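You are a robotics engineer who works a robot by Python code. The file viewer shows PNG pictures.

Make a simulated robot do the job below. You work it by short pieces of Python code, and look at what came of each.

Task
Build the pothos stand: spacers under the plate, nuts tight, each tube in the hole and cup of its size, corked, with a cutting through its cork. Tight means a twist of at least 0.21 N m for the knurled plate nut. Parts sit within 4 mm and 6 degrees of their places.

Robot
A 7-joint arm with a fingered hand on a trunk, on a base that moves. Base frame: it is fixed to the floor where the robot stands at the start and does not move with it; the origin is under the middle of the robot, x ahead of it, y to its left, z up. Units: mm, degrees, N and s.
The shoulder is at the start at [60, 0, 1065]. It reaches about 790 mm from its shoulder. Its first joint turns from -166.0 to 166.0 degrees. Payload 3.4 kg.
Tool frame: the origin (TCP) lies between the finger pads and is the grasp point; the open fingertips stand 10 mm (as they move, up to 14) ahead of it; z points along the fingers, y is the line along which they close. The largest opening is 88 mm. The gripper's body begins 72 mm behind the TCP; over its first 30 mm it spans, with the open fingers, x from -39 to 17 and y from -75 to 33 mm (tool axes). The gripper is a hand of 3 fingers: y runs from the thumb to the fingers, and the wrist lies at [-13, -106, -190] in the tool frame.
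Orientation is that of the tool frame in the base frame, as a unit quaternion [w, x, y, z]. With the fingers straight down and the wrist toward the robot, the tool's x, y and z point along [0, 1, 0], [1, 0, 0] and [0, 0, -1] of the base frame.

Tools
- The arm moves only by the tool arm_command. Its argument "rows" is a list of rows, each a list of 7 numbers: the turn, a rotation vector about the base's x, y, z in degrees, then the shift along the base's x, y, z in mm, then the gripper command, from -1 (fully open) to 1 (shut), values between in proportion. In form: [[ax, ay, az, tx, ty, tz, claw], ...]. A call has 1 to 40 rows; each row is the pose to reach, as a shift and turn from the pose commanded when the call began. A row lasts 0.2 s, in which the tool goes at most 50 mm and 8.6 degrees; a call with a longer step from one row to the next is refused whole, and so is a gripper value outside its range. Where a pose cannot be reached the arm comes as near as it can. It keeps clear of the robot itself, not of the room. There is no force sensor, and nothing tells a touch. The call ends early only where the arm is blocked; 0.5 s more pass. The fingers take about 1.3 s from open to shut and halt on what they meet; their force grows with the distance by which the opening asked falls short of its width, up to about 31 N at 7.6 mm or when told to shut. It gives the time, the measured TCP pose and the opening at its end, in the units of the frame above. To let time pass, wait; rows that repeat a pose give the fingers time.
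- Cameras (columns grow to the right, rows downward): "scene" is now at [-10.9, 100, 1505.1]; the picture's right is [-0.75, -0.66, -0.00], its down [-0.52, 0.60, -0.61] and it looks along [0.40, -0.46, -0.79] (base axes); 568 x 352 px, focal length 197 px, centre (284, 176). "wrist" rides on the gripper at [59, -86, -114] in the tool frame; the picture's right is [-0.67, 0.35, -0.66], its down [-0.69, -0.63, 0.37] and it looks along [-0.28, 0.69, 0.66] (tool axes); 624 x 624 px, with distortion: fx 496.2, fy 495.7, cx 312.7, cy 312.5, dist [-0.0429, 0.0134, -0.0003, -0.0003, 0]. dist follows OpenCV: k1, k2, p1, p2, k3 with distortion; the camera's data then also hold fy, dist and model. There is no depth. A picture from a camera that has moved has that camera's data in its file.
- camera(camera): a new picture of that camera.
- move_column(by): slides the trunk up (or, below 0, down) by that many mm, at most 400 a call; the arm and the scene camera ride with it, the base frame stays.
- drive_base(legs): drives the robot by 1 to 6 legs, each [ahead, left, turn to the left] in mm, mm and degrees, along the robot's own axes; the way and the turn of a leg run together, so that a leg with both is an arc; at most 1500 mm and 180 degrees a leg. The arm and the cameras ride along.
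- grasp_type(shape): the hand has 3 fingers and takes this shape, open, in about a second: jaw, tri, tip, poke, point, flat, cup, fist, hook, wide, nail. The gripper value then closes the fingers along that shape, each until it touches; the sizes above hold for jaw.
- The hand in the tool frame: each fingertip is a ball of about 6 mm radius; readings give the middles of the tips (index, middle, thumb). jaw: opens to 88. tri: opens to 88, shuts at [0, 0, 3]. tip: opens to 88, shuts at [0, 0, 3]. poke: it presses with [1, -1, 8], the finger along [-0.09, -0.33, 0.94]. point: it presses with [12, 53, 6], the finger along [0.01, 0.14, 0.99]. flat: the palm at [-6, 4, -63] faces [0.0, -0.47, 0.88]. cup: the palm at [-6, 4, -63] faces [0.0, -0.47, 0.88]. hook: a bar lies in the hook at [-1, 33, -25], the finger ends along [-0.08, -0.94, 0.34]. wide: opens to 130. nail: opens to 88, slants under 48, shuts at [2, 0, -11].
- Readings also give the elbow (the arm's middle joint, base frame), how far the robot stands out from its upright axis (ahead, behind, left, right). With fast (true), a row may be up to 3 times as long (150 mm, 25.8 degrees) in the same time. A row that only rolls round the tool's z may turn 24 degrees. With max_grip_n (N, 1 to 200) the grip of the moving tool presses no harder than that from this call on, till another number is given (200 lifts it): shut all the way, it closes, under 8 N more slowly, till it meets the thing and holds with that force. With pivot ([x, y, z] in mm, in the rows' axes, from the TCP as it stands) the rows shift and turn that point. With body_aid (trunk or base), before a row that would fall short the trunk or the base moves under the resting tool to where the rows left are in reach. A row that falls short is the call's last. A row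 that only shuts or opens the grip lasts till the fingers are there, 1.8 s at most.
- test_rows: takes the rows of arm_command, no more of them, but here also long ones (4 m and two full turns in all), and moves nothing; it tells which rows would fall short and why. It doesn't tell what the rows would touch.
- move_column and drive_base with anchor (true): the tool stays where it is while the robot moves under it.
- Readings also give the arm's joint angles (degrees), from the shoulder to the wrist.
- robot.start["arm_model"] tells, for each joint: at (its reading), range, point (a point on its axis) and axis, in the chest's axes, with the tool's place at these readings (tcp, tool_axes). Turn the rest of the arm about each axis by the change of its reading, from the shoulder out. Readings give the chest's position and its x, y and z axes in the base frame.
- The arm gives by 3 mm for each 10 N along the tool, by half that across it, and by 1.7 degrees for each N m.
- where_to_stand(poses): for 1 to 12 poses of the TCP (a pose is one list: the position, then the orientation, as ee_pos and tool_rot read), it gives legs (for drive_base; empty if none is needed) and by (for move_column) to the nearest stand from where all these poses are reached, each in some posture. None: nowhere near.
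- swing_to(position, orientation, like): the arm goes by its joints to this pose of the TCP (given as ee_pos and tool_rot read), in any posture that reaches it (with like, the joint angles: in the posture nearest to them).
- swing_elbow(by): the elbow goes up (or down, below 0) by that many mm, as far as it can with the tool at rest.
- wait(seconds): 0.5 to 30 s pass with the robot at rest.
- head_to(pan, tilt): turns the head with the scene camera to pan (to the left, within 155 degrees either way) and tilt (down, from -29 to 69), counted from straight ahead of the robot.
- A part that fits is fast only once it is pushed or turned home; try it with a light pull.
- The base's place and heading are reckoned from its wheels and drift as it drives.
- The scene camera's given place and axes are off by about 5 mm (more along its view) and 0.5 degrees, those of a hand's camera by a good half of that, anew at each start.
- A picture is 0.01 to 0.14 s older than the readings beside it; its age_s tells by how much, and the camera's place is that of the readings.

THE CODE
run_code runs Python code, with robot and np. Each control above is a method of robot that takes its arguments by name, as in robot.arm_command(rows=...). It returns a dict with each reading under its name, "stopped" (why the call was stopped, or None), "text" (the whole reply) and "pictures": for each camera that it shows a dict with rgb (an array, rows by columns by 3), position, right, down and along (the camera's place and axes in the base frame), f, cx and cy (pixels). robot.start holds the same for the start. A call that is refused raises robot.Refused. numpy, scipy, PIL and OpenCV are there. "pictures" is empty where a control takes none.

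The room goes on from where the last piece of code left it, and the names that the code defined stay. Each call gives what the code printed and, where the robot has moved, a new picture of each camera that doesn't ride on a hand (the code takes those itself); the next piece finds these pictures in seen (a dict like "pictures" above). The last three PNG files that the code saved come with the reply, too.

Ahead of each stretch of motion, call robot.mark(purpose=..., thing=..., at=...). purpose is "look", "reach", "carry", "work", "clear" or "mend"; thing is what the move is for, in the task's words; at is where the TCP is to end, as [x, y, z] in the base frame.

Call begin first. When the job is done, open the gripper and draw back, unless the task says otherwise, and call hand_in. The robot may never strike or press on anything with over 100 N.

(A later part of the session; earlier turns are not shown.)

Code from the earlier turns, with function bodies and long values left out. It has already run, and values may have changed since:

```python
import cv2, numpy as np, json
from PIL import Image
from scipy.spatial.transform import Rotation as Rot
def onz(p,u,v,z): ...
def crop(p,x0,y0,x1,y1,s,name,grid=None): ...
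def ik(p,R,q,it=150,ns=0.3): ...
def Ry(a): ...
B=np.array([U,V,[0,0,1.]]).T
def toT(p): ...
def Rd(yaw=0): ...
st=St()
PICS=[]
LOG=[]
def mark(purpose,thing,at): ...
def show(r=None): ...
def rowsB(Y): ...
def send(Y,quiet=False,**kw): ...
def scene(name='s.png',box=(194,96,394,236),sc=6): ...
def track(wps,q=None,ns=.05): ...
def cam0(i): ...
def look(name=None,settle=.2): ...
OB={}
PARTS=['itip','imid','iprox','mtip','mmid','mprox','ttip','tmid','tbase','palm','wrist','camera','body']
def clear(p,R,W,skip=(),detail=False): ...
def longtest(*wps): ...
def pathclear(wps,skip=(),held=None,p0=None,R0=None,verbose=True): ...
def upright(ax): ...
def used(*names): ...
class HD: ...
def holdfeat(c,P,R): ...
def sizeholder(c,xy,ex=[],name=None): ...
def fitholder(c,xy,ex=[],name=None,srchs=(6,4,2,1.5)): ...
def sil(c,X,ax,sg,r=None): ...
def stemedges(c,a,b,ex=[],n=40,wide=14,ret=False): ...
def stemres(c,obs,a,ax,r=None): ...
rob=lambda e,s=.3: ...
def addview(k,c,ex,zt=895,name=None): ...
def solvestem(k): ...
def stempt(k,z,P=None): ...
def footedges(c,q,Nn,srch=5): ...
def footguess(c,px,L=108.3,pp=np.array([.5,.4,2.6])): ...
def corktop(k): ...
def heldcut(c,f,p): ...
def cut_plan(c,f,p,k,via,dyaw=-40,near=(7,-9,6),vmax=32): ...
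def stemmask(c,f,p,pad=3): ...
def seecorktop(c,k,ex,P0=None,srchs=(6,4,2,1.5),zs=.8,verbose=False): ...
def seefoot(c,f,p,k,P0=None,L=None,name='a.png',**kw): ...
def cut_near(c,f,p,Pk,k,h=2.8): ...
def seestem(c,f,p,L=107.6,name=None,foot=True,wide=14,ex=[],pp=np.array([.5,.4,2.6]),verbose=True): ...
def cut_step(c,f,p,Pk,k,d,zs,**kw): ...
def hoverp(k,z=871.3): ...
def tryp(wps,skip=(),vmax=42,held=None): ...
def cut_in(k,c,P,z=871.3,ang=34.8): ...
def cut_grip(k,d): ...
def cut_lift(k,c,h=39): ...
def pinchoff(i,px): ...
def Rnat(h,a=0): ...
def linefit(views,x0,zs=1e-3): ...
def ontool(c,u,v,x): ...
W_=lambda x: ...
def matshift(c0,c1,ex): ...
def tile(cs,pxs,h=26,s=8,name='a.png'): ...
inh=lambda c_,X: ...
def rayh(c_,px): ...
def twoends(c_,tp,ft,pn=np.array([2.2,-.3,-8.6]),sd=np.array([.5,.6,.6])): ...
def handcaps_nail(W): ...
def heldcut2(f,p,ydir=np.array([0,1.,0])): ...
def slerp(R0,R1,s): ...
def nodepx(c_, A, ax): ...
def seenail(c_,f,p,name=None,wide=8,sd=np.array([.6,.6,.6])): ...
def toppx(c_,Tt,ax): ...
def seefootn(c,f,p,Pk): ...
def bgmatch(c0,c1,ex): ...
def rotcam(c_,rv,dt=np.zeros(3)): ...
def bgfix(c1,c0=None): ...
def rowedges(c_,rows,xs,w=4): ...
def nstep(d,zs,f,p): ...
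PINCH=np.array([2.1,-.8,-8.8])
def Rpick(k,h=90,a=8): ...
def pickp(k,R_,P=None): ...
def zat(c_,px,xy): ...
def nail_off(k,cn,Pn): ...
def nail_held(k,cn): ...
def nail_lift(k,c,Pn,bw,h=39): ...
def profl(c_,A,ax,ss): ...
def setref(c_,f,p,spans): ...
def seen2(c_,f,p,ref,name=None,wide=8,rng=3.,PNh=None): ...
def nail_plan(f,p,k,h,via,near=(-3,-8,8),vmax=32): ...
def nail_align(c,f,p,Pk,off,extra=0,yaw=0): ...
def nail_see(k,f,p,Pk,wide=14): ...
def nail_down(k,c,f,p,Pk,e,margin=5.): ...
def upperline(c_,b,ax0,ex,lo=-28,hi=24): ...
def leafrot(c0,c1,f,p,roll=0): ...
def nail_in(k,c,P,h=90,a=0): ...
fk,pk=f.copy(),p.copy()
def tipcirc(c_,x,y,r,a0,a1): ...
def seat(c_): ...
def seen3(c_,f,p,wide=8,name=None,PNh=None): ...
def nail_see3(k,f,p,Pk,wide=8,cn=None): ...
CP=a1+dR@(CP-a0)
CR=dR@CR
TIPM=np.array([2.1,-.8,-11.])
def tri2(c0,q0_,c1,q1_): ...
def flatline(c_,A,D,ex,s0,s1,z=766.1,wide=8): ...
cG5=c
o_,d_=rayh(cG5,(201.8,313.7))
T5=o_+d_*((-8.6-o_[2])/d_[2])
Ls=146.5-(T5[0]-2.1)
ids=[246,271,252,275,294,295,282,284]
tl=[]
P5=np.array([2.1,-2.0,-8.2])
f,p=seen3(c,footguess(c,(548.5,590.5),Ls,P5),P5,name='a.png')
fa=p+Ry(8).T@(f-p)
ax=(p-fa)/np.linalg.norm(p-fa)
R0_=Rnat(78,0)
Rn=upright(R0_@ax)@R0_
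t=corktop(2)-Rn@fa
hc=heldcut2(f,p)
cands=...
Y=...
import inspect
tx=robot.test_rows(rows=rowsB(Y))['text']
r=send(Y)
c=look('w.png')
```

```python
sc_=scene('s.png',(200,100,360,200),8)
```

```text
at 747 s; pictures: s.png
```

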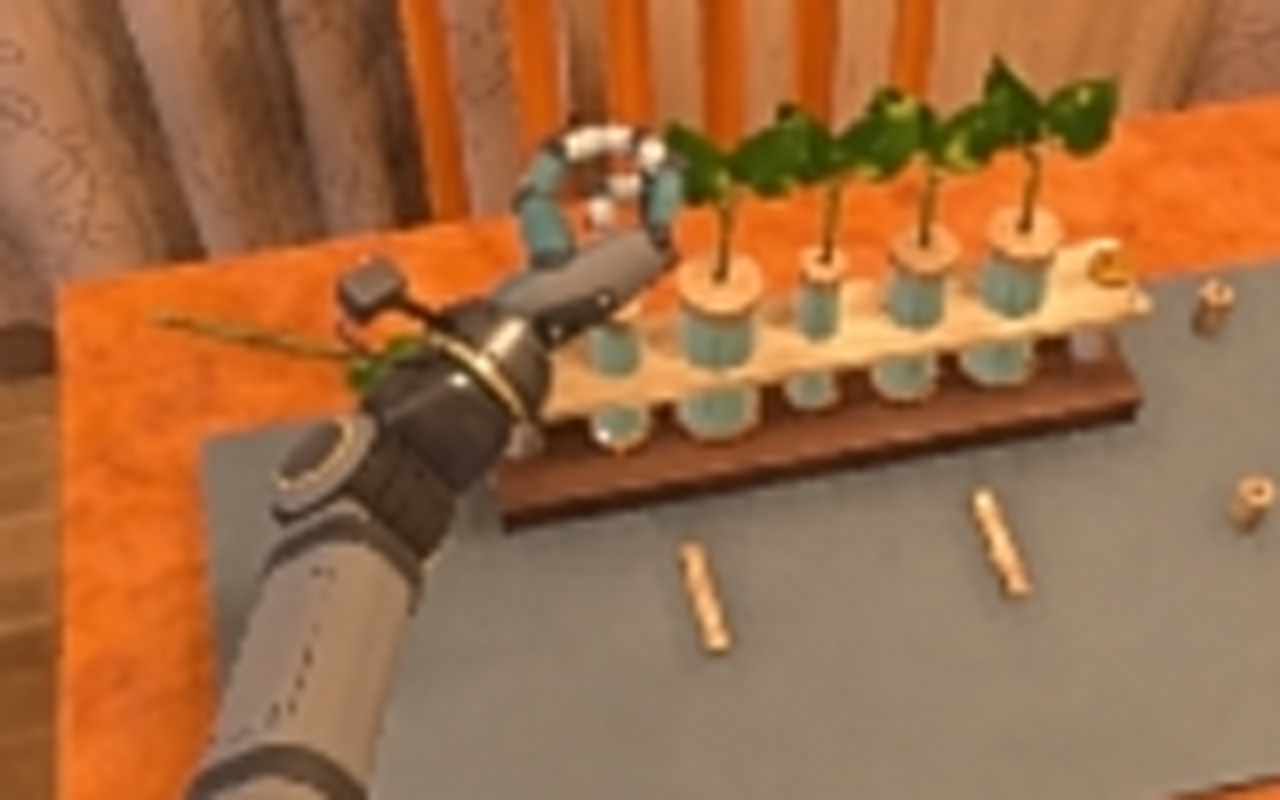

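```python
import re
for px in [(219.4,140),(243.7,144.6),(250,143)]:
    print(onz(sc_,px[0]-.5,px[1]-.5,763.).round(1))
def fld(tx,k):
    m=re.search(k+r': (.*)',tx); return m.group(1) if m else ''
print(len(LOG))
for i,(p_,R_,tx) in enumerate(LOG):
    ck=float(fld(tx,'clock') or 0)
    if ck>560: print(i,ck,fld(tx,'shape'),fld(tx,'grip_width'),p_.round(0),R_[:,0].round(2),fld(tx,'fingertips'))
```

```text
3. 509. 879.] [ 0.   -0.79 -0.62] [[0.5, 15.0, 4.1], [-7.0, -3.2, -40.2], [-0.2, -16.1, 3.3]]
272 623.5 tip 16.7 [333. 510. 873.] [ 0.   -0.81 -0.59] [[0.1, 15.7, 3.1], [-7.0, -3.2, -40.2], [-0.2, -16.1, 3.3]]
273 624.8 tip 4.7 [333. 510. 873.] [ 0.   -0.81 -0.59] [[1.5, 8.0, 3.0], [-7.6, -3.0, -43.1], [0.2, -7.2, 1.6]]
274 626.6 tip 3.4 [332. 509. 912.] [ 0.   -0.81 -0.59] [[0.8, 8.2, 4.5], [-6.4, -2.9, -46.2], [0.2, -7.2, 1.6]]
275 630.3 tip 1.4 [ 231.  752. 1012.] [-0.57 -0.58 -0.58] [[0.6, 6.7, 3.7], [-7.0, -1.9, -47.9], [-0.5, -7.3, 3.2]]
276 631.1 tip 1.4 [ 222.  758. 1010.] [-0.56 -0.59 -0.59] [[0.6, 6.7, 3.7], [-7.0, -1.9, -47.9], [-0.5, -7.3, 3.2]]
277 631.8 tip 1.4 [ 221.  760. 1007.] [-0.56 -0.59 -0.59] [[0.6, 6.7, 3.7], [-7.0, -1.9, -47.9], [-0.5, -7.3, 3.2]]
278 632.9 tip 1.4 [ 221.  760. 1003.] [-0.56 -0.59 -0.59] [[0.6, 6.7, 3.7], [-7.0, -1.9, -47.9], [-0.5, -7.3, 3.2]]
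279 635.1 tip 1.4 [223. 759. 907.] [-0.56 -0.59 -0.59] [[0.6, 6.7, 3.7], [-7.0, -1.9, -47.9], [-0.5, -7.3, 3.2]]
280 637.0 tip 20.0 [223. 759. 907.] [-0.56 -0.59 -0.59] [[-0.3, 16.1, 4.0], [-6.7, -2.4, -41.1], [0.3, -16.7, 1.9]]
281 640.4 tip 24.1 [417. 529. 877.] [ 0.   -0.81 -0.59] [[-0.3, 18.1, 3.9], [-7.5, -2.9, -39.5], [-0.3, -18.9, 2.1]]
282 641.7 tip 17.6 [417. 561. 873.] [ 0.   -0.83 -0.56] [[0.3, 14.4, 3.1], [-8.0, -3.0, -39.5], [-0.4, -16.4, 2.9]]
283 643.3 tip 0.0 [417. 561. 873.] [ 0.   -0.83 -0.56] [[2.0, 7.5, 3.7], [-7.4, -2.8, -44.8], [0.2, -5.4, 3.3]]
284 644.6 tip 0.0 [418. 561. 912.] [ 0.   -0.83 -0.56] [[2.0, 7.5, 3.7], [-7.6, -2.5, -47.5], [0.2, -5.4, 3.3]]
285 648.8 tip 0.0 [ 171.  752. 1011.] [-0.56 -0.6  -0.56] [[0.7, 4.9, 2.8], [-7.6, -2.5, -47.5], [-0.2, -4.0, 2.5]]
286 651.2 tip 82.5 [168. 583. 828.] [-0.84 -0.54 -0.  ] [[-0.7, 49.2, 2.2], [-8.3, -3.4, -39.9], [-0.4, -49.3, 1.5]]
287 654.0 nail 19.1 [166. 585. 780.] [-0.84 -0.54  0.  ] [[2.5, 13.9, -10.8], [-7.2, -2.8, -40.5], [1.0, -15.8, -11.2]]
288 655.1 nail 16.3 [165. 587. 762.] [-0.84 -0.54  0.  ] [[2.3, 13.9, -10.2], [-7.2, -2.8, -40.5], [1.8, -14.8, -12.1]]
289 656.0 nail 16.2 [167. 586. 757.] [-0.84 -0.54  0.  ] [[2.5, 13.5, -10.8], [-7.2, -2.8, -40.5], [1.8, -14.8, -12.1]]
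290 657.2 nail 1.4 [167. 586. 756.] [-0.84 -0.54  0.  ] [[2.7, 5.7, -9.7], [-7.2, -2.8, -40.5], [1.8, -8.3, -11.3]]
291 658.6 nail 3.1 [167. 586. 784.] [-0.84 -0.54  0.  ] [[2.8, 5.9, -10.8], [-6.1, -3.1, -47.5], [1.9, -7.0, -10.8]]
292 663.1 nail 0.9 [ 161.  758. 1015.] [ 0.01 -0.11  0.99] [[2.9, 4.9, -11.2], [-7.2, -2.6, -47.9], [2.3, -7.7, -12.6]]
293 664.6 nail 0.9 [ 167.  770. 1014.] [-0.03 -0.38  0.92] [[2.9, 4.9, -11.2], [-7.2, -2.6, -47.9], [2.3, -7.7, -12.6]]
294 665.3 nail 0.9 [ 166.  770. 1011.] [-0.03 -0.38  0.92] [[2.9, 4.9, -11.2], [-7.2, -2.6, -47.9], [2.3, -7.7, -12.6]]
295 666.2 nail 0.9 [ 166.  770. 1007.] [-0.03 -0.38  0.92] [[2.9, 4.9, -11.2], [-7.2, -2.6, -47.9], [2.3, -7.7, -12.6]]
296 666.9 nail 0.9 [ 166.  770. 1002.] [-0.03 -0.38  0.92] [[2.9, 4.9, -11.2], [-7.2, -2.6, -47.9], [2.3, -7.7, -12.6]]
297 668.8 nail 0.9 [166. 769. 928.] [-0.03 -0.38  0.92] [[2.9, 4.9, -11.2], [-7.2, -2.6, -47.9], [2.3, -7.7, -12.6]]
298 670.3 nail 17.3 [166. 769. 928.] [-0.03 -0.38  0.92] [[1.4, 14.6, -10.2], [-6.6, -3.0, -40.2], [2.2, -15.0, -11.6]]
299 672.8 nail 21.2 [339. 610. 875.] [0.02 0.12 0.99] [[2.9, 16.4, -9.8], [-6.6, -3.0, -40.2], [1.7, -17.4, -11.9]]
300 674.0 nail 16.9 [338. 639. 875.] [0.01 0.13 0.99] [[2.4, 13.7, -10.0], [-7.4, -3.8, -40.3], [1.6, -15.7, -12.3]]
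301 675.0 nail 12.1 [336. 639. 875.] [0.01 0.13 0.99] [[3.4, 11.0, -11.2], [-8.8, -2.6, -41.9], [2.5, -11.2, -12.3]]
302 676.5 nail 2.6 [336. 639. 875.] [0.01 0.13 0.99] [[2.8, 6.6, -10.7], [-7.3, -3.2, -44.8], [1.8, -8.3, -11.6]]
303 678.0 nail 2.5 [335. 638. 914.] [0.01 0.13 0.99] [[2.8, 6.6, -10.7], [-6.3, -2.7, -47.0], [1.8, -8.3, -11.6]]
304 680.8 nail 2.3 [ 110.  762. 1016.] [0.02 0.08 1.  ] [[2.8, 6.6, -10.7], [-6.3, -2.7, -47.0], [3.0, -6.8, -12.4]]
305 682.6 nail 2.3 [ 115.  770. 1017.] [-0.1  -0.2   0.97] [[2.8, 6.6, -10.7], [-6.3, -2.7, -47.0], [3.0, -6.8, -12.4]]
306 683.6 nail 2.3 [ 114.  769. 1013.] [-0.09 -0.18  0.98] [[2.8, 6.6, -10.7], [-6.3, -2.7, -47.0], [3.0, -6.8, -12.4]]
307 684.6 nail 2.3 [ 114.  769. 1007.] [-0.09 -0.18  0.98] [[2.8, 6.6, -10.7], [-6.3, -2.7, -47.0], [3.0, -6.8, -12.4]]
308 686.6 nail 2.4 [114. 769. 932.] [-0.09 -0.18  0.98] [[2.8, 6.6, -10.7], [-6.8, -2.5, -48.5], [1.8, -6.8, -11.7]]
309 687.5 nail 2.7 [114. 769. 933.] [-0.08 -0.23  0.97] [[2.8, 6.6, -10.7], [-6.8, -2.5, -48.5], [1.8, -6.8, -11.7]]
310 688.7 nail 17.1 [114. 769. 933.] [-0.08 -0.23  0.97] [[1.6, 13.9, -11.4], [-6.7, -3.2, -40.8], [2.5, -14.2, -12.7]]
311 692.2 nail 21.3 [416. 672. 872.] [-0.01  0.01  1.  ] [[1.8, 17.1, -10.9], [-7.3, -3.4, -40.0], [2.0, -18.5, -11.5]]
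312 693.6 nail 17.3 [417. 702. 872.] [-0.01  0.01  1.  ] [[2.0, 13.9, -11.7], [-8.1, -2.7, -39.8], [2.2, -14.8, -11.0]]
313 694.5 nail 14.9 [417. 701. 872.] [-0.01  0.01  1.  ] [[2.2, 11.7, -11.9], [-7.2, -3.4, -42.9], [2.9, -10.4, -12.5]]
314 695.9 nail 1.9 [417. 701. 872.] [-0.01  0.01  1.  ] [[4.6, 5.3, -11.2], [-7.0, -2.7, -43.9], [1.7, -7.5, -12.4]]
315 697.4 nail 1.6 [416. 701. 911.] [-0.01  0.01  1.  ] [[3.4, 5.6, -10.4], [-7.0, -2.7, -48.4], [1.7, -7.5, -12.4]]
316 701.7 nail 1.4 [  51.  766. 1013.] [ 0.01 -0.15  0.99] [[3.7, 5.0, -11.6], [-7.0, -2.7, -48.4], [1.7, -7.5, -12.4]]
317 703.0 nail 1.4 [  53.  771. 1010.] [ 0.01 -0.19  0.98] [[3.7, 5.0, -11.6], [-7.0, -2.7, -48.4], [1.7, -7.5, -12.4]]
318 703.8 nail 1.4 [  54.  771. 1007.] [ 0.01 -0.19  0.98] [[3.7, 5.0, -11.6], [-7.0, -2.7, -48.4], [1.7, -7.5, -12.4]]
319 704.8 nail 1.4 [  54.  770. 1002.] [ 0.01 -0.19  0.98] [[3.7, 5.0, -11.6], [-7.0, -2.7, -48.4], [1.7, -7.5, -12.4]]
320 706.8 nail 1.3 [ 54. 771. 923.] [ 0.01 -0.19  0.98] [[3.7, 5.0, -11.6], [-7.0, -2.7, -48.4], [1.7, -7.5, -12.4]]
321 708.0 nail 15.8 [ 54. 771. 923.] [ 0.01 -0.19  0.98] [[2.2, 14.2, -10.1], [-7.6, -3.0, -41.1], [1.3, -14.1, -12.6]]
322 711.6 nail 21.3 [383. 762. 871.] [0.01 0.01 1.  ] [[1.4, 16.8, -10.3], [-6.9, -3.2, -39.7], [1.2, -16.9, -11.8]]
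323 712.9 nail 16.7 [378. 791. 871.] [0.01 0.01 1.  ] [[1.8, 14.0, -10.4], [-6.9, -3.2, -39.7], [1.7, -14.7, -12.1]]
324 714.4 nail 1.3 [378. 791. 871.] [0.01 0.01 1.  ] [[3.0, 4.5, -10.0], [-6.7, -2.8, -42.3], [1.6, -9.0, -11.3]]
325 715.8 nail 0.7 [378. 791. 910.] [0.01 0.01 1.  ] [[3.6, 5.2, -10.0], [-6.6, -2.4, -46.4], [1.6, -9.0, -11.3]]
326 717.4 nail 0.7 [325. 700. 945.] [ 0.01 -0.01  1.  ] [[3.6, 5.2, -10.0], [-6.6, -2.4, -46.4], [1.6, -9.0, -11.3]]
327 720.5 nail 0.1 [  -6.  765. 1012.] [-0.03 -0.12  0.99] [[3.6, 5.2, -10.0], [-6.6, -2.4, -46.4], [2.6, -8.0, -10.8]]
328 722.3 nail 0.0 [  -4.  769. 1008.] [-0.03 -0.27  0.96] [[4.4, 2.6, -10.9], [-6.5, -2.8, -48.1], [2.4, -6.4, -13.1]]
329 724.9 nail 29.4 [ -15.  712. 1040.] [-0.73  0.05  0.68] [[1.9, 20.4, -10.6], [-6.1, -3.7, -40.7], [0.5, -21.5, -11.9]]
330 729.7 nail 16.8 [-142.  800.  822.] [-0.92 -0.23 -0.31] [[2.3, 15.0, -10.1], [-6.1, -3.7, -40.7], [1.7, -14.4, -12.0]]
331 731.5 nail 16.8 [-117.  818.  765.] [-0.9  -0.15 -0.41] [[2.3, 15.0, -10.1], [-6.1, -3.7, -40.7], [1.7, -14.4, -12.0]]
332 734.0 nail 3.0 [-117.  818.  761.] [-0.9  -0.15 -0.41] [[3.0, 5.6, -10.7], [-6.9, -3.6, -45.0], [1.8, -8.7, -11.8]]
333 736.0 nail 0.9 [-178.  808.  763.] [-0.9  -0.15 -0.41] [[3.4, 6.3, -9.7], [-7.6, -3.7, -45.7], [1.8, -8.7, -11.8]]
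334 737.5 nail 18.7 [-178.  808.  763.] [-0.9  -0.15 -0.41] [[2.0, 15.2, -11.7], [-7.1, -2.3, -40.0], [2.2, -14.1, -12.2]]
335 739.0 nail 17.3 [-167.  810.  762.] [-0.98 -0.18 -0.  ] [[2.0, 15.2, -11.7], [-7.1, -2.3, -40.0], [2.2, -14.1, -12.2]]
336 741.4 nail 2.1 [-167.  810.  759.] [-0.98 -0.18 -0.  ] [[3.1, 5.1, -11.3], [-7.0, -3.3, -44.9], [1.7, -9.0, -11.8]]
337 742.8 nail 1.4 [-167.  810.  791.] [-0.98 -0.18 -0.  ] [[3.1, 5.1, -11.3], [-7.1, -1.2, -48.1], [1.7, -9.0, -11.8]]
338 747.4 nail 0.2 [  -8.  767. 1012.] [-0.01 -0.27  0.96] [[4.7, 1.4, -10.7], [-7.1, -1.2, -48.1], [2.0, -5.9, -11.7]]
at 747 s; pictures: none, as the robot has not moved
```

```python
for px in [(219.4,140),(243.7,144.6),(250,143)]:
    print(onz(sc_,px[0]-.5,px[1]-.5,763.).round(1))
last=None
for i,(p_,R_,tx) in enumerate(LOG):
    sh=fld(tx,'shape')
    if sh!=last: print(i,fld(tx,'clock'),sh,p_.round(0)); last=sh
for i in range(266,273):
    p_,R_,tx=LOG[i]; print(i,fld(tx,'clock'),fld(tx,'shape'),fld(tx,'grip_width'),p_.round(0))
print(len(PICS))
for i in range(250,len(PICS)):
    print(i,PICS[i]['cp'].round(0),end='; ')
print(PICS[-1].keys())
```

```text
[-272.4  943.6  763. ]
[-153.8  883.8  763. ]
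[-121.3  887.8  763. ]
0 6.2 jaw [ 340.  530. 1085.]
270 621.0 tip [334. 477. 882.]
287 654.0 nail [166. 585. 780.]
266 608.1 jaw 29.6 [164. 763. 902.]
267 609.1 jaw 28.9 [165. 763. 892.]
268 610.5 jaw 46.0 [165. 763. 892.]
269 611.6 jaw 46.5 [165. 759. 928.]
270 621.0 tip 26.7 [334. 477. 882.]
271 622.3 tip 15.8 [333. 509. 879.]
272 623.5 tip 16.7 [333. 510. 873.]
297
250 [ 166.  770. 1011.]; 251 [ 166.  770. 1007.]; 252 [ 166.  770. 1002.]; 253 [166. 769. 928.]; 254 [166. 769. 928.]; 255 [339. 610. 875.]; 256 [338. 639. 875.]; 257 [336. 639. 875.]; 258 [336. 639. 875.]; 259 [335. 638. 914.]; 260 [ 110.  762. 1016.]; 261 [ 115.  770. 1017.]; 262 [ 114.  769. 1013.]; 263 [ 114.  769. 1007.]; 264 [114. 769. 932.]; 265 [114. 769. 933.]; 266 [114. 769. 933.]; 267 [416. 672. 872.]; 268 [417. 702. 872.]; 269 [417. 701. 872.]; 270 [417. 701. 872.]; 271 [416. 701. 911.]; 272 [  51.  766. 1013.]; 273 [  51.  766. 1013.]; 274 [  53.  771. 1010.]; 275 [  54.  771. 1007.]; 276 [  54.  770. 1002.]; 277 [ 54. 771. 923.]; 278 [ 54. 771. 923.]; 279 [383. 762. 871.]; 280 [378. 791. 871.]; 281 [378. 791. 871.]; 282 [378. 791. 910.]; 283 [325. 700. 945.]; 284 [  -6.  765. 1012.]; 285 [  -4.  769. 1008.]; 286 [ -15.  712. 1040.]; 287 [-183.  718. 1040.]; 288 [-142.  800.  822.]; 289 [-117.  818.  765.]; 290 [-117.  818.  761.]; 291 [-178.  808.  763.]; 292 [-178.  808.  763.]; 293 [-167.  810.  762.]; 294 [-167.  810.  759.]; 295 [-167.  810.  791.]; 296 [  -8.  767. 1012.]; dict_keys(['position', 'right', 'down', 'along', 'f', 'cx', 'cy', 'fy', 'dist', 'model', 'age_s', 'rgb', 'tp', 'tR', 'cp', 'cR', 'tips', 'i', 'L[0.0, 0.5, 0.5]', 'L[0.4, 0.45, 0.15]', 'L[0, 0.4, 0.6]', 'L[0.3, 0.6, 0.1]', 'Lrgb'])
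at 747 s; pictures: none, as the robot has not moved
```

```python
def mont(ids,box,s,name,nc=4):
    ims=[]
    for i in ids:
        im=cv2.resize(PICS[i]['rgb'][box[1]:box[3],box[0]:box[2]],None,fx=s,fy=s,interpolation=cv2.INTER_CUBIC); im=np.ascontiguousarray(im); cv2.putText(im,str(i),(5,20),0,.7,(0,255,255),2); ims.append(im)
    while len(ims)%nc: ims.append(np.zeros_like(ims[0]))
    Image.fromarray(np.vstack([np.hstack(ims[k:k+nc]) for k in range(0,len(ims),nc)])).save(name)
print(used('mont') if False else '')
for i in range(228,251): print(i,PICS[i]['cp'].round(0),end='; ')
mont([246,247,249,259,260,271,272,282,283,284,294,295],(250,340,370,470),3,'m.png')
Image.fromarray(cv2.resize(PICS[295]['rgb'],None,fx=2,fy=2,interpolation=cv2.INTER_CUBIC)).save('m2.png')
```

```text
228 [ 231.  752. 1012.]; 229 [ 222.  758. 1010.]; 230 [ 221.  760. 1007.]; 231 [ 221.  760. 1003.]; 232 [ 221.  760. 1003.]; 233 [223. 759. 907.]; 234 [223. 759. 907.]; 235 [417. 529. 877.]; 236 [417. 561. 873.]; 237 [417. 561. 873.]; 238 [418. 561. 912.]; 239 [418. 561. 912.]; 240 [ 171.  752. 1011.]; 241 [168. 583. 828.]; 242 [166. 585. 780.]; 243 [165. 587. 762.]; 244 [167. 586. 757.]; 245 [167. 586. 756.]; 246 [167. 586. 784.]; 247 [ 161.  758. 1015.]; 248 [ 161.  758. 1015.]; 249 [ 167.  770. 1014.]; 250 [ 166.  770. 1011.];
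at 747 s; pictures: m.png, m2.png
```

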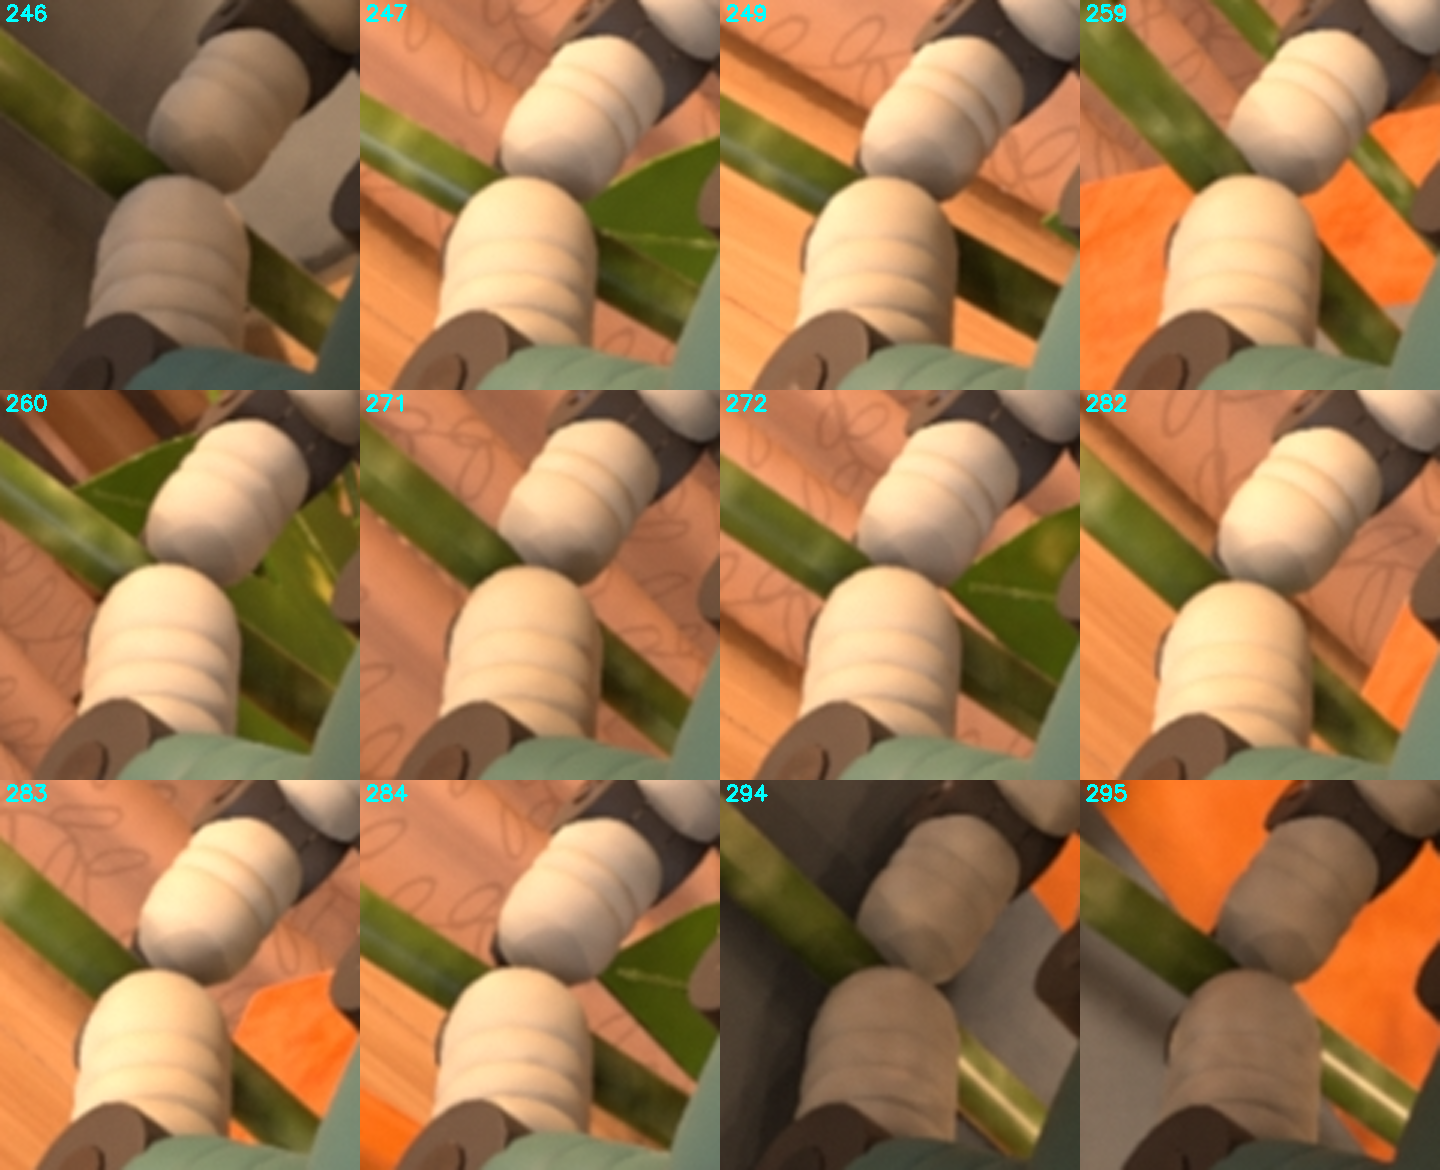

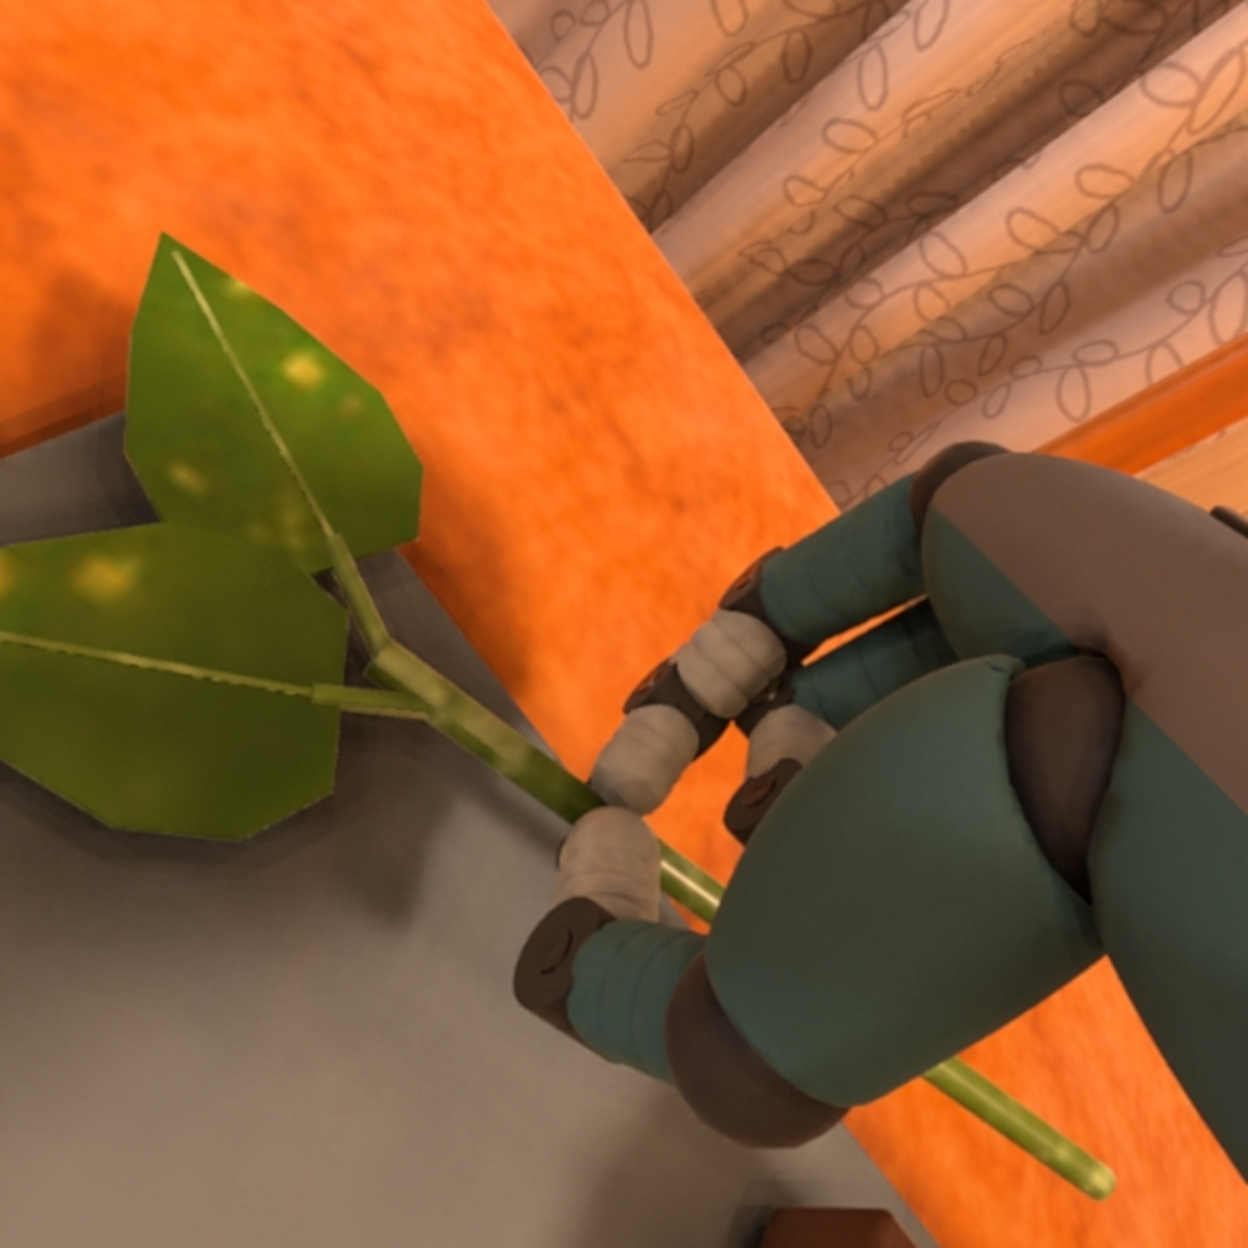

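```python
mont([255,279,296,284,272,228],(255,335,375,465),4,'m.png',nc=3)
print(PINCH,TIPM)
```

```text
[ 2.1 -0.8 -8.8] [  2.1  -0.8 -11. ]
at 747 s; pictures: m.png
```

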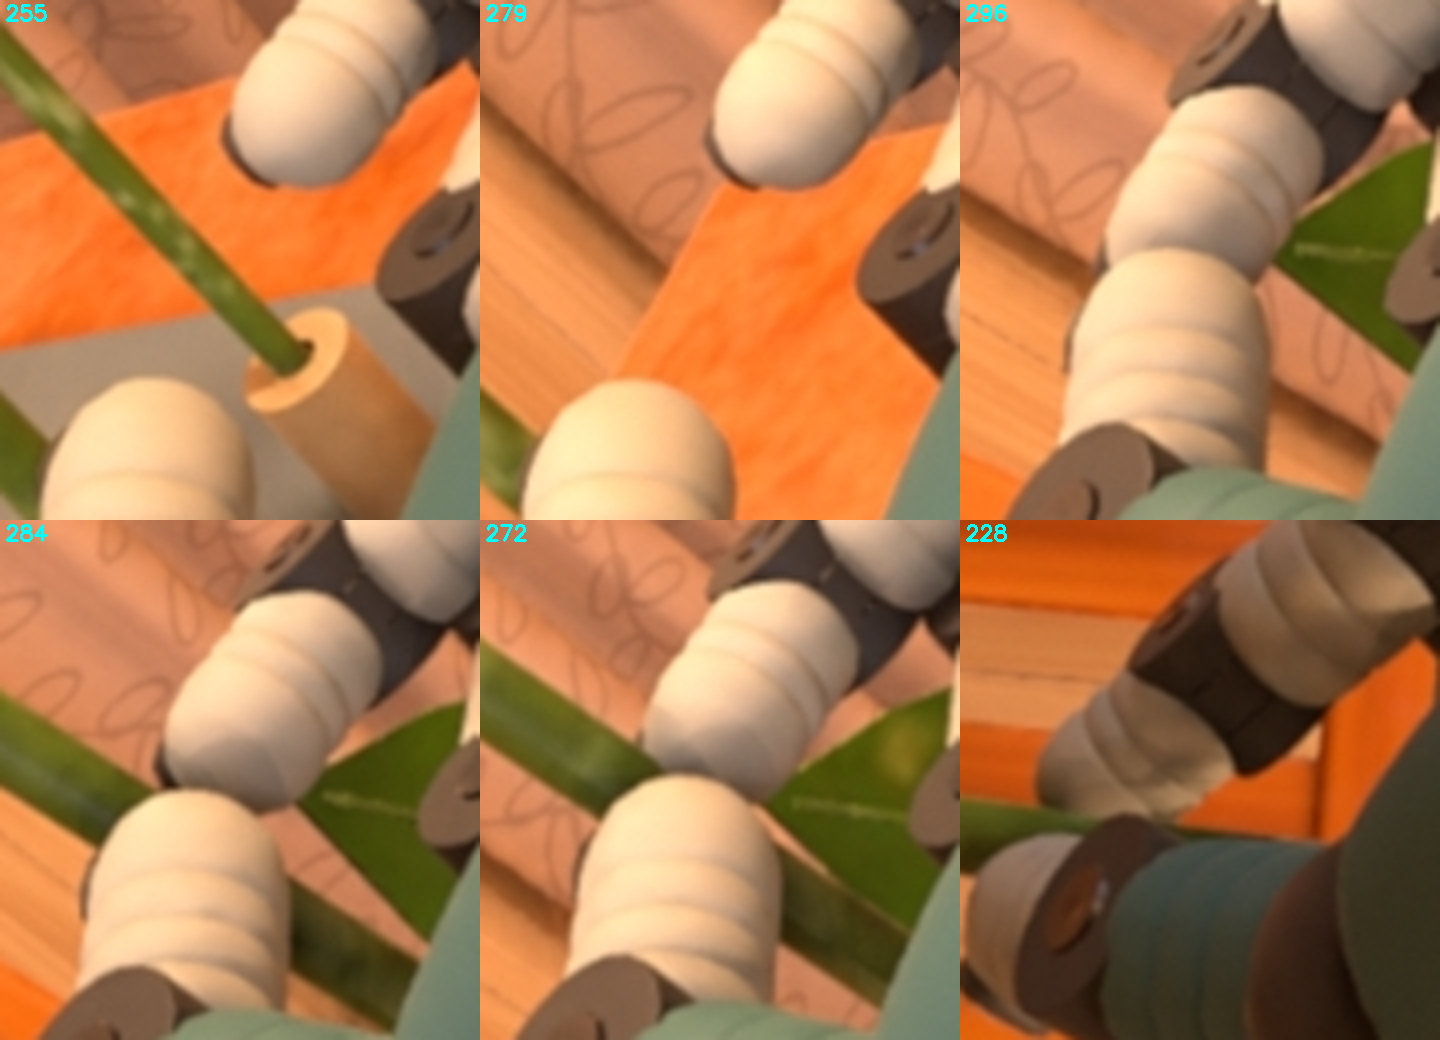

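```python
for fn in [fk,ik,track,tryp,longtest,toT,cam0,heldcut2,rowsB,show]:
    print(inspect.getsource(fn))
print(robot.start['arm_model'])
print(B)
for px,z in [((211,234),760),((415,193),760),((300,216),760),((209,136),760),((363,112),760),((244,219),763),((396,188),763),((226,155),763)]:
    print(px,onz(sc_,*px,z).round(0))
Image.fromarray(cv2.resize(sc_['rgb'],None,fx=2.5,fy=2.5,interpolation=cv2.INTER_CUBIC)).save('s.png')
```

```text
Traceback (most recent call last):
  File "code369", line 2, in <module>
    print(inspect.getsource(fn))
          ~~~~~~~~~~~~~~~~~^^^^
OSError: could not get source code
at 747 s; pictures: none, as the robot has not moved
```

```python
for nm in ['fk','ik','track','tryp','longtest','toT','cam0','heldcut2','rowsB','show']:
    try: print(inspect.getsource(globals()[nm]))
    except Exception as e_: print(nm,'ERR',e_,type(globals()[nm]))
print(robot.start['arm_model'])
print(B)
for px,z in [((211,234),760),((415,193),760),((300,216),760),((209,136),760),((363,112),760),((244,219),763),((396,188),763),((226,155),763)]:
    print(px,onz(sc_,*px,z).round(0))
Image.fromarray(cv2.resize(sc_['rgb'],None,fx=2.5,fy=2.5,interpolation=cv2.INTER_CUBIC)).save('s.png')
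```

```text
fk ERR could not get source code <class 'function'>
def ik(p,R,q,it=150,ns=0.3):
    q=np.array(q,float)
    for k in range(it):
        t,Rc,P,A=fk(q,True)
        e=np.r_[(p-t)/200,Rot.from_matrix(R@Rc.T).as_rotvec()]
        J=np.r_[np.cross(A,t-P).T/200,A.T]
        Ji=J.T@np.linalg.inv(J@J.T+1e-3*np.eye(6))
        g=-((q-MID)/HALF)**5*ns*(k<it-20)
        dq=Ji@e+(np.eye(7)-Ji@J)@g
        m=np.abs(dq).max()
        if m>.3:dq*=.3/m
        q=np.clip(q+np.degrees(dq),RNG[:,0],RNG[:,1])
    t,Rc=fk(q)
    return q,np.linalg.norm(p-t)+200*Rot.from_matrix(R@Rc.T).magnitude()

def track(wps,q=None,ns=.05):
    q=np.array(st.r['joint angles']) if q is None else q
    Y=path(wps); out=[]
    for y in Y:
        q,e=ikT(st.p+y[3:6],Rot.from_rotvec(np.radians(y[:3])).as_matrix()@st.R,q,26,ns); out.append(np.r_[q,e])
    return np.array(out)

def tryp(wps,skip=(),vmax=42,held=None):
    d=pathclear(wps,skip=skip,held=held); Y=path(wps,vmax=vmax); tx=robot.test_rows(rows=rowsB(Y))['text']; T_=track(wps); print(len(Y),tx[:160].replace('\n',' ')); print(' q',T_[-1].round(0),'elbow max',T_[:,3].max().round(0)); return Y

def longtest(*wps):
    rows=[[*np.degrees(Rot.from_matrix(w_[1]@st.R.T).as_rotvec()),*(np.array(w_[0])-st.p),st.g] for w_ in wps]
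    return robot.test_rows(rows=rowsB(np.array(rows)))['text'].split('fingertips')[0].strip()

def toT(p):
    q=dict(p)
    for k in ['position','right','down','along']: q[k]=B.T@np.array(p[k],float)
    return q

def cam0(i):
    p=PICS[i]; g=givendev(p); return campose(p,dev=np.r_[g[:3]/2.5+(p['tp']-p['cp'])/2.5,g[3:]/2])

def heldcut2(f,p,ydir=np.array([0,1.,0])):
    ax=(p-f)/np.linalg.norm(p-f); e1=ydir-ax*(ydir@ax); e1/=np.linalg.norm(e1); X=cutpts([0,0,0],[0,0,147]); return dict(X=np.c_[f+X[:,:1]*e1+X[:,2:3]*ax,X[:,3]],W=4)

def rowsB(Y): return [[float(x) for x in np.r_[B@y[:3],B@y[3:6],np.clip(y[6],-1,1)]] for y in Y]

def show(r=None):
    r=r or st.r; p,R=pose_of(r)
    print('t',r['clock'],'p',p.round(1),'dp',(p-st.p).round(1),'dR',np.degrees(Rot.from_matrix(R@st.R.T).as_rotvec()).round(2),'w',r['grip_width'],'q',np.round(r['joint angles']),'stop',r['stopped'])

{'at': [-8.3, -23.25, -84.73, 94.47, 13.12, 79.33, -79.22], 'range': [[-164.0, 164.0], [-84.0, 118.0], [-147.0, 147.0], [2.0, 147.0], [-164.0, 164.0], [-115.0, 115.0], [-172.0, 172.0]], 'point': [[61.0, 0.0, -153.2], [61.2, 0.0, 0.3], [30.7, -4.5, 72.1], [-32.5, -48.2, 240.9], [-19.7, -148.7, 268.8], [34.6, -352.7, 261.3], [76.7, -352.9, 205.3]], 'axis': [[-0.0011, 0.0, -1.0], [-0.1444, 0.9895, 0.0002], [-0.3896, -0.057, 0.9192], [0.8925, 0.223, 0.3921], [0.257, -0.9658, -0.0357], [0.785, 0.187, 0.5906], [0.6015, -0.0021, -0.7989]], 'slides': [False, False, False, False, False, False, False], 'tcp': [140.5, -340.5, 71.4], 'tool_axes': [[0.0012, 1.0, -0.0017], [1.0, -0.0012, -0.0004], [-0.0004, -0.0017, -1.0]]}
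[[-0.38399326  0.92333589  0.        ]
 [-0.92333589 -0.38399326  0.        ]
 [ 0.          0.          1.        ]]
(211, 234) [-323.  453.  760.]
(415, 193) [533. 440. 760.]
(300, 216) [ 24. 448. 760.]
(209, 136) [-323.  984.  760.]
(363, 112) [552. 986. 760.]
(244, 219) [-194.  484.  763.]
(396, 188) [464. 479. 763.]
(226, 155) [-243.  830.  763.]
at 747 s; pictures: s.png
```

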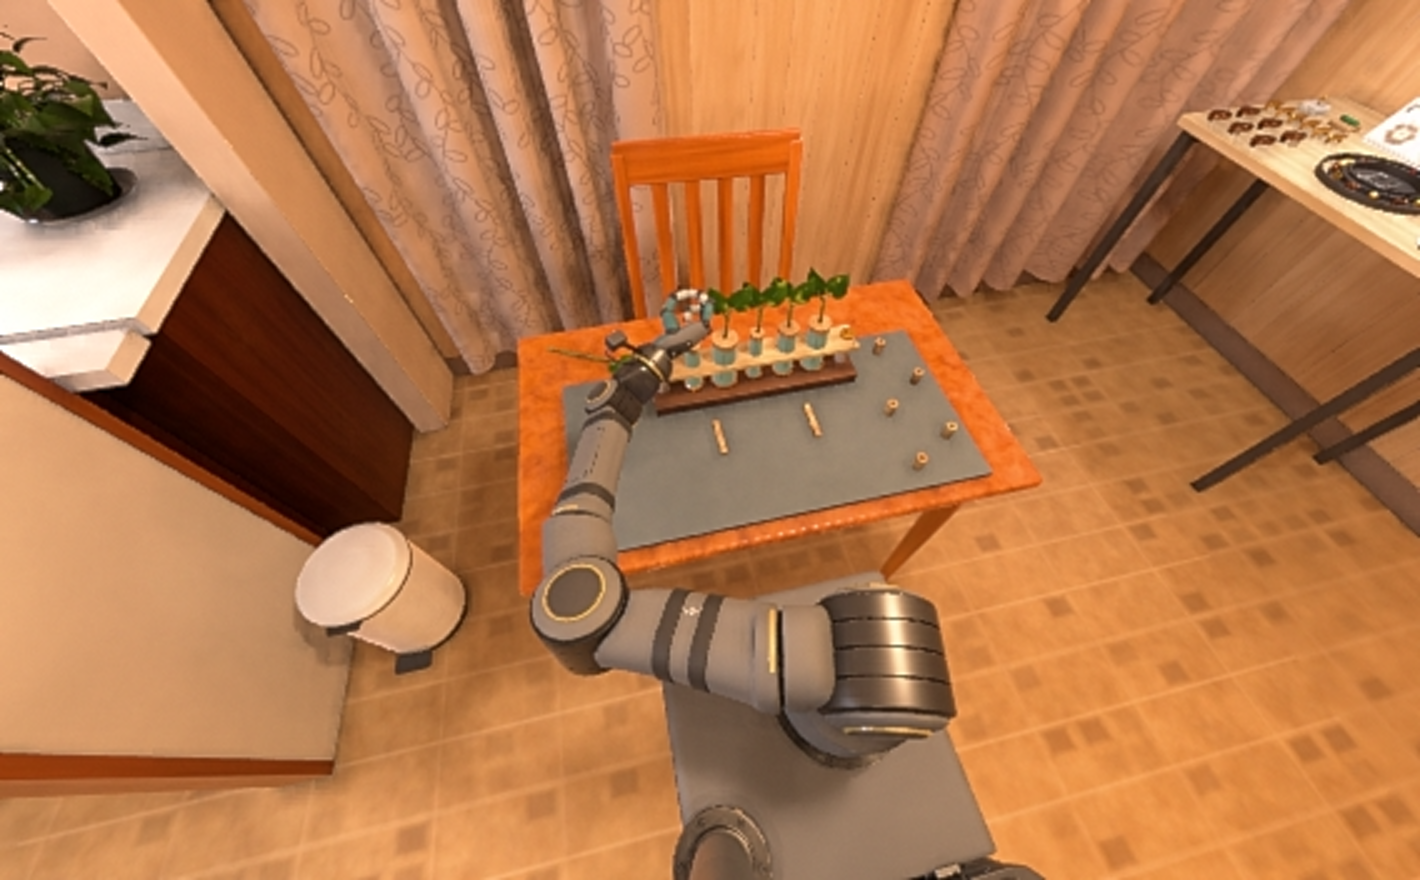

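```python
for i in range(284,len(LOG)):
    p_,R_,tx=LOG[i]
    if i in (286,287,291,292,293,297,299,303,304,305,311,316,322,326,327,328,329,330,331,333,335,337,338): print(i,fld(tx,'clock'),p_.round(0),fld(tx,'joint angles'),fld(tx,'elbow'),fld(tx,'chest position'))
print([ (k,len(v)) for k,v in OB.items()])
print(PARTS)
for k in ['pl5','k2']: print(k,OB[k].min(0).round(0),OB[k].max(0).round(0))
```

```text
286 651.2 [168. 583. 828.] [23.5, 26.0, 20.1, 131.4, -71.8, -15.0, 33.8] [216.8, -369.9, 1284.0] [55.1, -249.6, 1065.0]
287 654.0 [166. 585. 780.] [14.8, 35.7, 11.0, 128.6, -53.4, -20.8, 14.8] [250.6, -379.6, 1258.0] [55.2, -249.7, 1065.0]
291 658.6 [167. 586. 784.] [15.5, 35.1, 11.8, 128.6, -54.3, -20.1, 15.7] [248.7, -380.0, 1260.3] [55.2, -249.7, 1064.9]
292 663.1 [ 161.  758. 1015.] [3.8, 54.9, 37.3, 97.9, 49.0, -100.3, 51.4] [322.1, -364.5, 1190.4] [55.6, -249.5, 1065.0]
293 664.6 [ 167.  770. 1014.] [0.9, 62.4, 28.8, 91.8, 35.5, -105.1, 64.0] [339.3, -360.5, 1159.3] [55.6, -249.5, 1065.0]
297 668.8 [166. 769. 928.] [-2.8, 77.6, 25.1, 80.4, 33.1, -106.8, 68.5] [358.9, -351.5, 1090.7] [55.6, -249.5, 1065.0]
299 672.8 [339. 610. 875.] [11.8, 51.1, 4.5, 137.0, 27.1, -92.2, 87.0] [294.8, -400.2, 1201.1] [53.9, -248.8, 1063.4]
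303 678.0 [335. 638. 914.] [11.5, 41.7, 6.3, 136.7, 29.7, -84.2, 81.5] [274.0, -385.0, 1238.7] [53.9, -248.8, 1063.4]
304 680.8 [ 110.  762. 1016.] [-22.8, 62.7, 19.6, 62.9, 81.8, -103.0, 30.5] [355.4, -263.5, 1155.0] [55.2, -247.8, 1064.6]
305 682.6 [ 115.  770. 1017.] [-25.6, 71.9, 12.6, 55.0, 73.8, -106.5, 42.4] [368.5, -257.9, 1114.2] [55.2, -247.8, 1064.6]
311 692.2 [416. 672. 872.] [-3.9, 62.8, -20.7, 117.7, 28.8, -79.6, 104.6] [334.7, -368.4, 1154.2] [54.0, -248.3, 1065.2]
316 701.7 [  51.  766. 1013.] [-38.3, 63.0, -0.7, 67.3, 85.2, -91.3, 47.1] [351.1, -213.8, 1152.3] [55.5, -247.9, 1064.7]
322 711.6 [383. 762. 871.] [-10.8, 68.3, -26.8, 101.3, 27.3, -66.0, 106.7] [350.2, -346.8, 1132.2] [55.0, -249.6, 1064.2]
326 717.4 [325. 700. 945.] [-24.2, 48.1, -26.9, 125.5, 37.4, -70.1, 100.6] [325.0, -286.0, 1217.3] [54.9, -249.1, 1064.4]
327 720.5 [  -6.  765. 1012.] [-45.7, 69.7, -6.1, 55.1, 90.3, -90.7, 38.8] [345.6, -177.5, 1121.1] [53.9, -248.6, 1064.9]
328 722.3 [  -4.  769. 1008.] [-45.5, 76.5, -8.4, 48.0, 87.9, -93.3, 44.7] [352.4, -179.6, 1091.6] [54.0, -248.6, 1064.9]
329 724.9 [ -15.  712. 1040.] [-53.1, 23.9, -20.4, 119.1, 43.8, -50.1, 24.0] [230.8, -219.4, 1292.0] [53.5, -248.9, 1065.4]
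330 729.7 [-142.  800.  822.] [-52.7, 76.9, -57.5, 64.3, 54.8, 27.7, -17.9] [417.1, -16.1, 1106.3] [124.0, -92.0, 1064.9]
331 731.5 [-117.  818.  765.] [-48.3, 92.5, -65.6, 49.4, 49.4, 31.2, 0.7] [426.6, -36.9, 1037.4] [124.1, -92.0, 1064.9]
333 736.0 [-178.  808.  763.] [-47.4, 97.4, -71.7, 33.9, 44.3, 40.6, 15.8] [425.6, -39.9, 1022.6] [123.7, -92.0, 1065.0]
335 739.0 [-167.  810.  762.] [-41.2, 81.0, -45.2, 54.6, 68.0, 25.7, -22.5] [435.4, -59.0, 1078.4] [121.8, -90.5, 1062.8]
337 742.8 [-167.  810.  791.] [-42.3, 76.9, -45.9, 57.5, 66.5, 27.5, -22.4] [430.1, -54.7, 1097.5] [121.7, -90.5, 1062.8]
338 747.4 [  -8.  767. 1012.] [-74.8, 97.6, -77.6, 87.8, 154.7, -41.7, 44.9] [363.4, 66.9, 1026.2] [123.2, -91.0, 1064.5]
[('hold1', 86), ('hold2', 86), ('hold3', 86), ('hold4', 86), ('hold5', 86), ('t1', 105), ('t5', 196), ('t3', 154), ('t4', 175), ('plate', 672), ('base', 520), ('nut-1', 62), ('nut1', 62), ('stickL', 42), ('stickR', 42), ('t2', 126), ('k2', 48), ('k1', 40), ('k4', 60), ('k5', 66), ('k3', 54), ('pl4', 268), ('pl3', 268), ('pl1', 268), ('pl5', 268)]
['itip', 'imid', 'iprox', 'mtip', 'mmid', 'mprox', 'ttip', 'tmid', 'tbase', 'palm', 'wrist', 'camera', 'body']
pl5 [ 15. 755. 796.   2.] [  86.  773. 1002.    3.]
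k2 [-23. 749. 885.   0.] [  8. 780. 896.   0.]
at 747 s; pictures: none, as the robot has not moved
```

```python
print({k:v for k,v in robot.start.items() if k not in('pictures','arm_model','text')})
print(min([eval(fld(tx,'stands out')) for _,_,tx in LOG if fld(tx,'stands out')],key=lambda a:a[0]))
crop(sc_,250,185,420,300,7,'s.png',grid=10)
print(CP,CR.round(3), B.T@np.array(st.r['chest position']))
F0=onz(sc_,218.9,139.5,763); T0=onz(sc_,243.2,144.1,763); D0=(T0-F0)/np.linalg.norm(T0-F0); print(F0,T0,D0)
yw=np.degrees(np.arctan2(D0[1],D0[0]))
for L_ in (105,120):
  for a_ in (0,15,25):
    R_=Rd(yw)@Ry(a_); p_=F0+D0*L_+[0,0,2]-R_@TIPM; w_=p_+R_@[-13,-106,-190]
    print(L_,a_,p_.round(0),np.linalg.norm(w_-[37,207,1064]).round(0),longtest((st.p+[-60,-30,0],slerp(st.R,R_,.4)),(p_+[0,0,60],R_),(p_,R_))[:330])
```

```text
{'stopped': None, 'clock': 0.0, 'ee_pos': [137.9, -340.9, 1135.8], 'tool_rot': [0.001, 0.707, 0.707, 0.001], 'grip_width': 87.5, 'shape': 'jaw', 'fingertips': [[5.1, 49.4, 1.4], [-8.9, 50.3, 2.6], [-0.1, -50.2, 0.7]], 'joint angles': [-8.3, -23.3, -84.7, 94.5, 13.1, 79.3, -79.2], 'elbow': [-35.0, -50.7, 1303.2], 'trunk travel left (down, up)': [-538.0, 52.0], 'robot x, y, heading': [0.0, -1.1, -0.1], 'stands out': [245.0, 245.0, 237.0, 394.0], 'chest position': [-0.8, -0.3, 1064.7], 'chest axes': [[1.0, 0.0, 0.0011], [0.0, 1.0, 0.0], [-0.0011, 0.0, 1.0]], 'head pan, tilt': [-48.9, 52.2]}
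[344.0, 270.0, 267.0, 293.0]
[  36.96499773  150.96512485 1064.4       ] [[ 0.015 -1.    -0.001]
 [ 1.     0.015 -0.   ]
 [ 0.    -0.001  1.   ]] [  36.71559624  148.69836917 1064.5       ]
[-272.42070455  943.60854541  763.        ] [-153.77781231  883.79507209  763.        ] [ 0.89294103 -0.45017365  0.        ]
105 0 [-176.  896.  754.] 650.0 would fall short: row 2, 3 (row 2: the arm is stretched; short by 50.0 mm and 13.0 degrees; no clear posture reaches the last pose from here; it does with the base 200.0 mm ahead and 0.0 to the left; with body_aid the robot looks for a place from which the rows are in reach)
105 15 [-179.  897.  754.] 619.0 would fall short: row 2, 3 (row 2: the arm is stretched; short by 27.0 mm and 7.0 degrees; no clear posture reaches the last pose from here; it does with the base 100.0 mm ahead and 0.0 to the left; with body_aid the robot looks for a place from which the rows are in reach)
105 25 [-181.  898.  754.] 602.0 would fall short: row 2, 3 (row 2: the arm is stretched; short by 12.0 mm and 3.0 degrees; no clear posture reaches the last pose from here; it does with the base 100.0 mm ahead and 0.0 to the left; with body_aid the robot looks for a place from which the rows are in reach)
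120 0 [-163.  889.  754.] 639.0 would fall short: row 2, 3 (row 2: the arm is stretched; short by 41.0 mm and 11.0 degrees; no clear posture reaches the last pose from here; it does with the base 200.0 mm ahead and 0.0 to the left; with body_aid the robot looks for a place from which the rows are in reach)
120 15 [-166.  891.  754.] 608.0 would fall short: row 2, 3 (row 2: the arm is stretched; short by 18.0 mm and 5.0 degrees; no clear posture reaches the last pose from here; it does with the base 100.0 mm ahead and 0.0 to the left; with body_aid the robot looks for a place from which the rows are in reach)
120 25 [-167.  892.  754.] 592.0 would fall short: row 2, 3 (row 2: the arm is stretched; short by 4.0 mm and 1.0 degrees; the last pose is in reach with the trunk moved by -100.0 mm; with body_aid the robot looks for a place from which the rows are in reach)
at 747 s; pictures: scene, s.png
```

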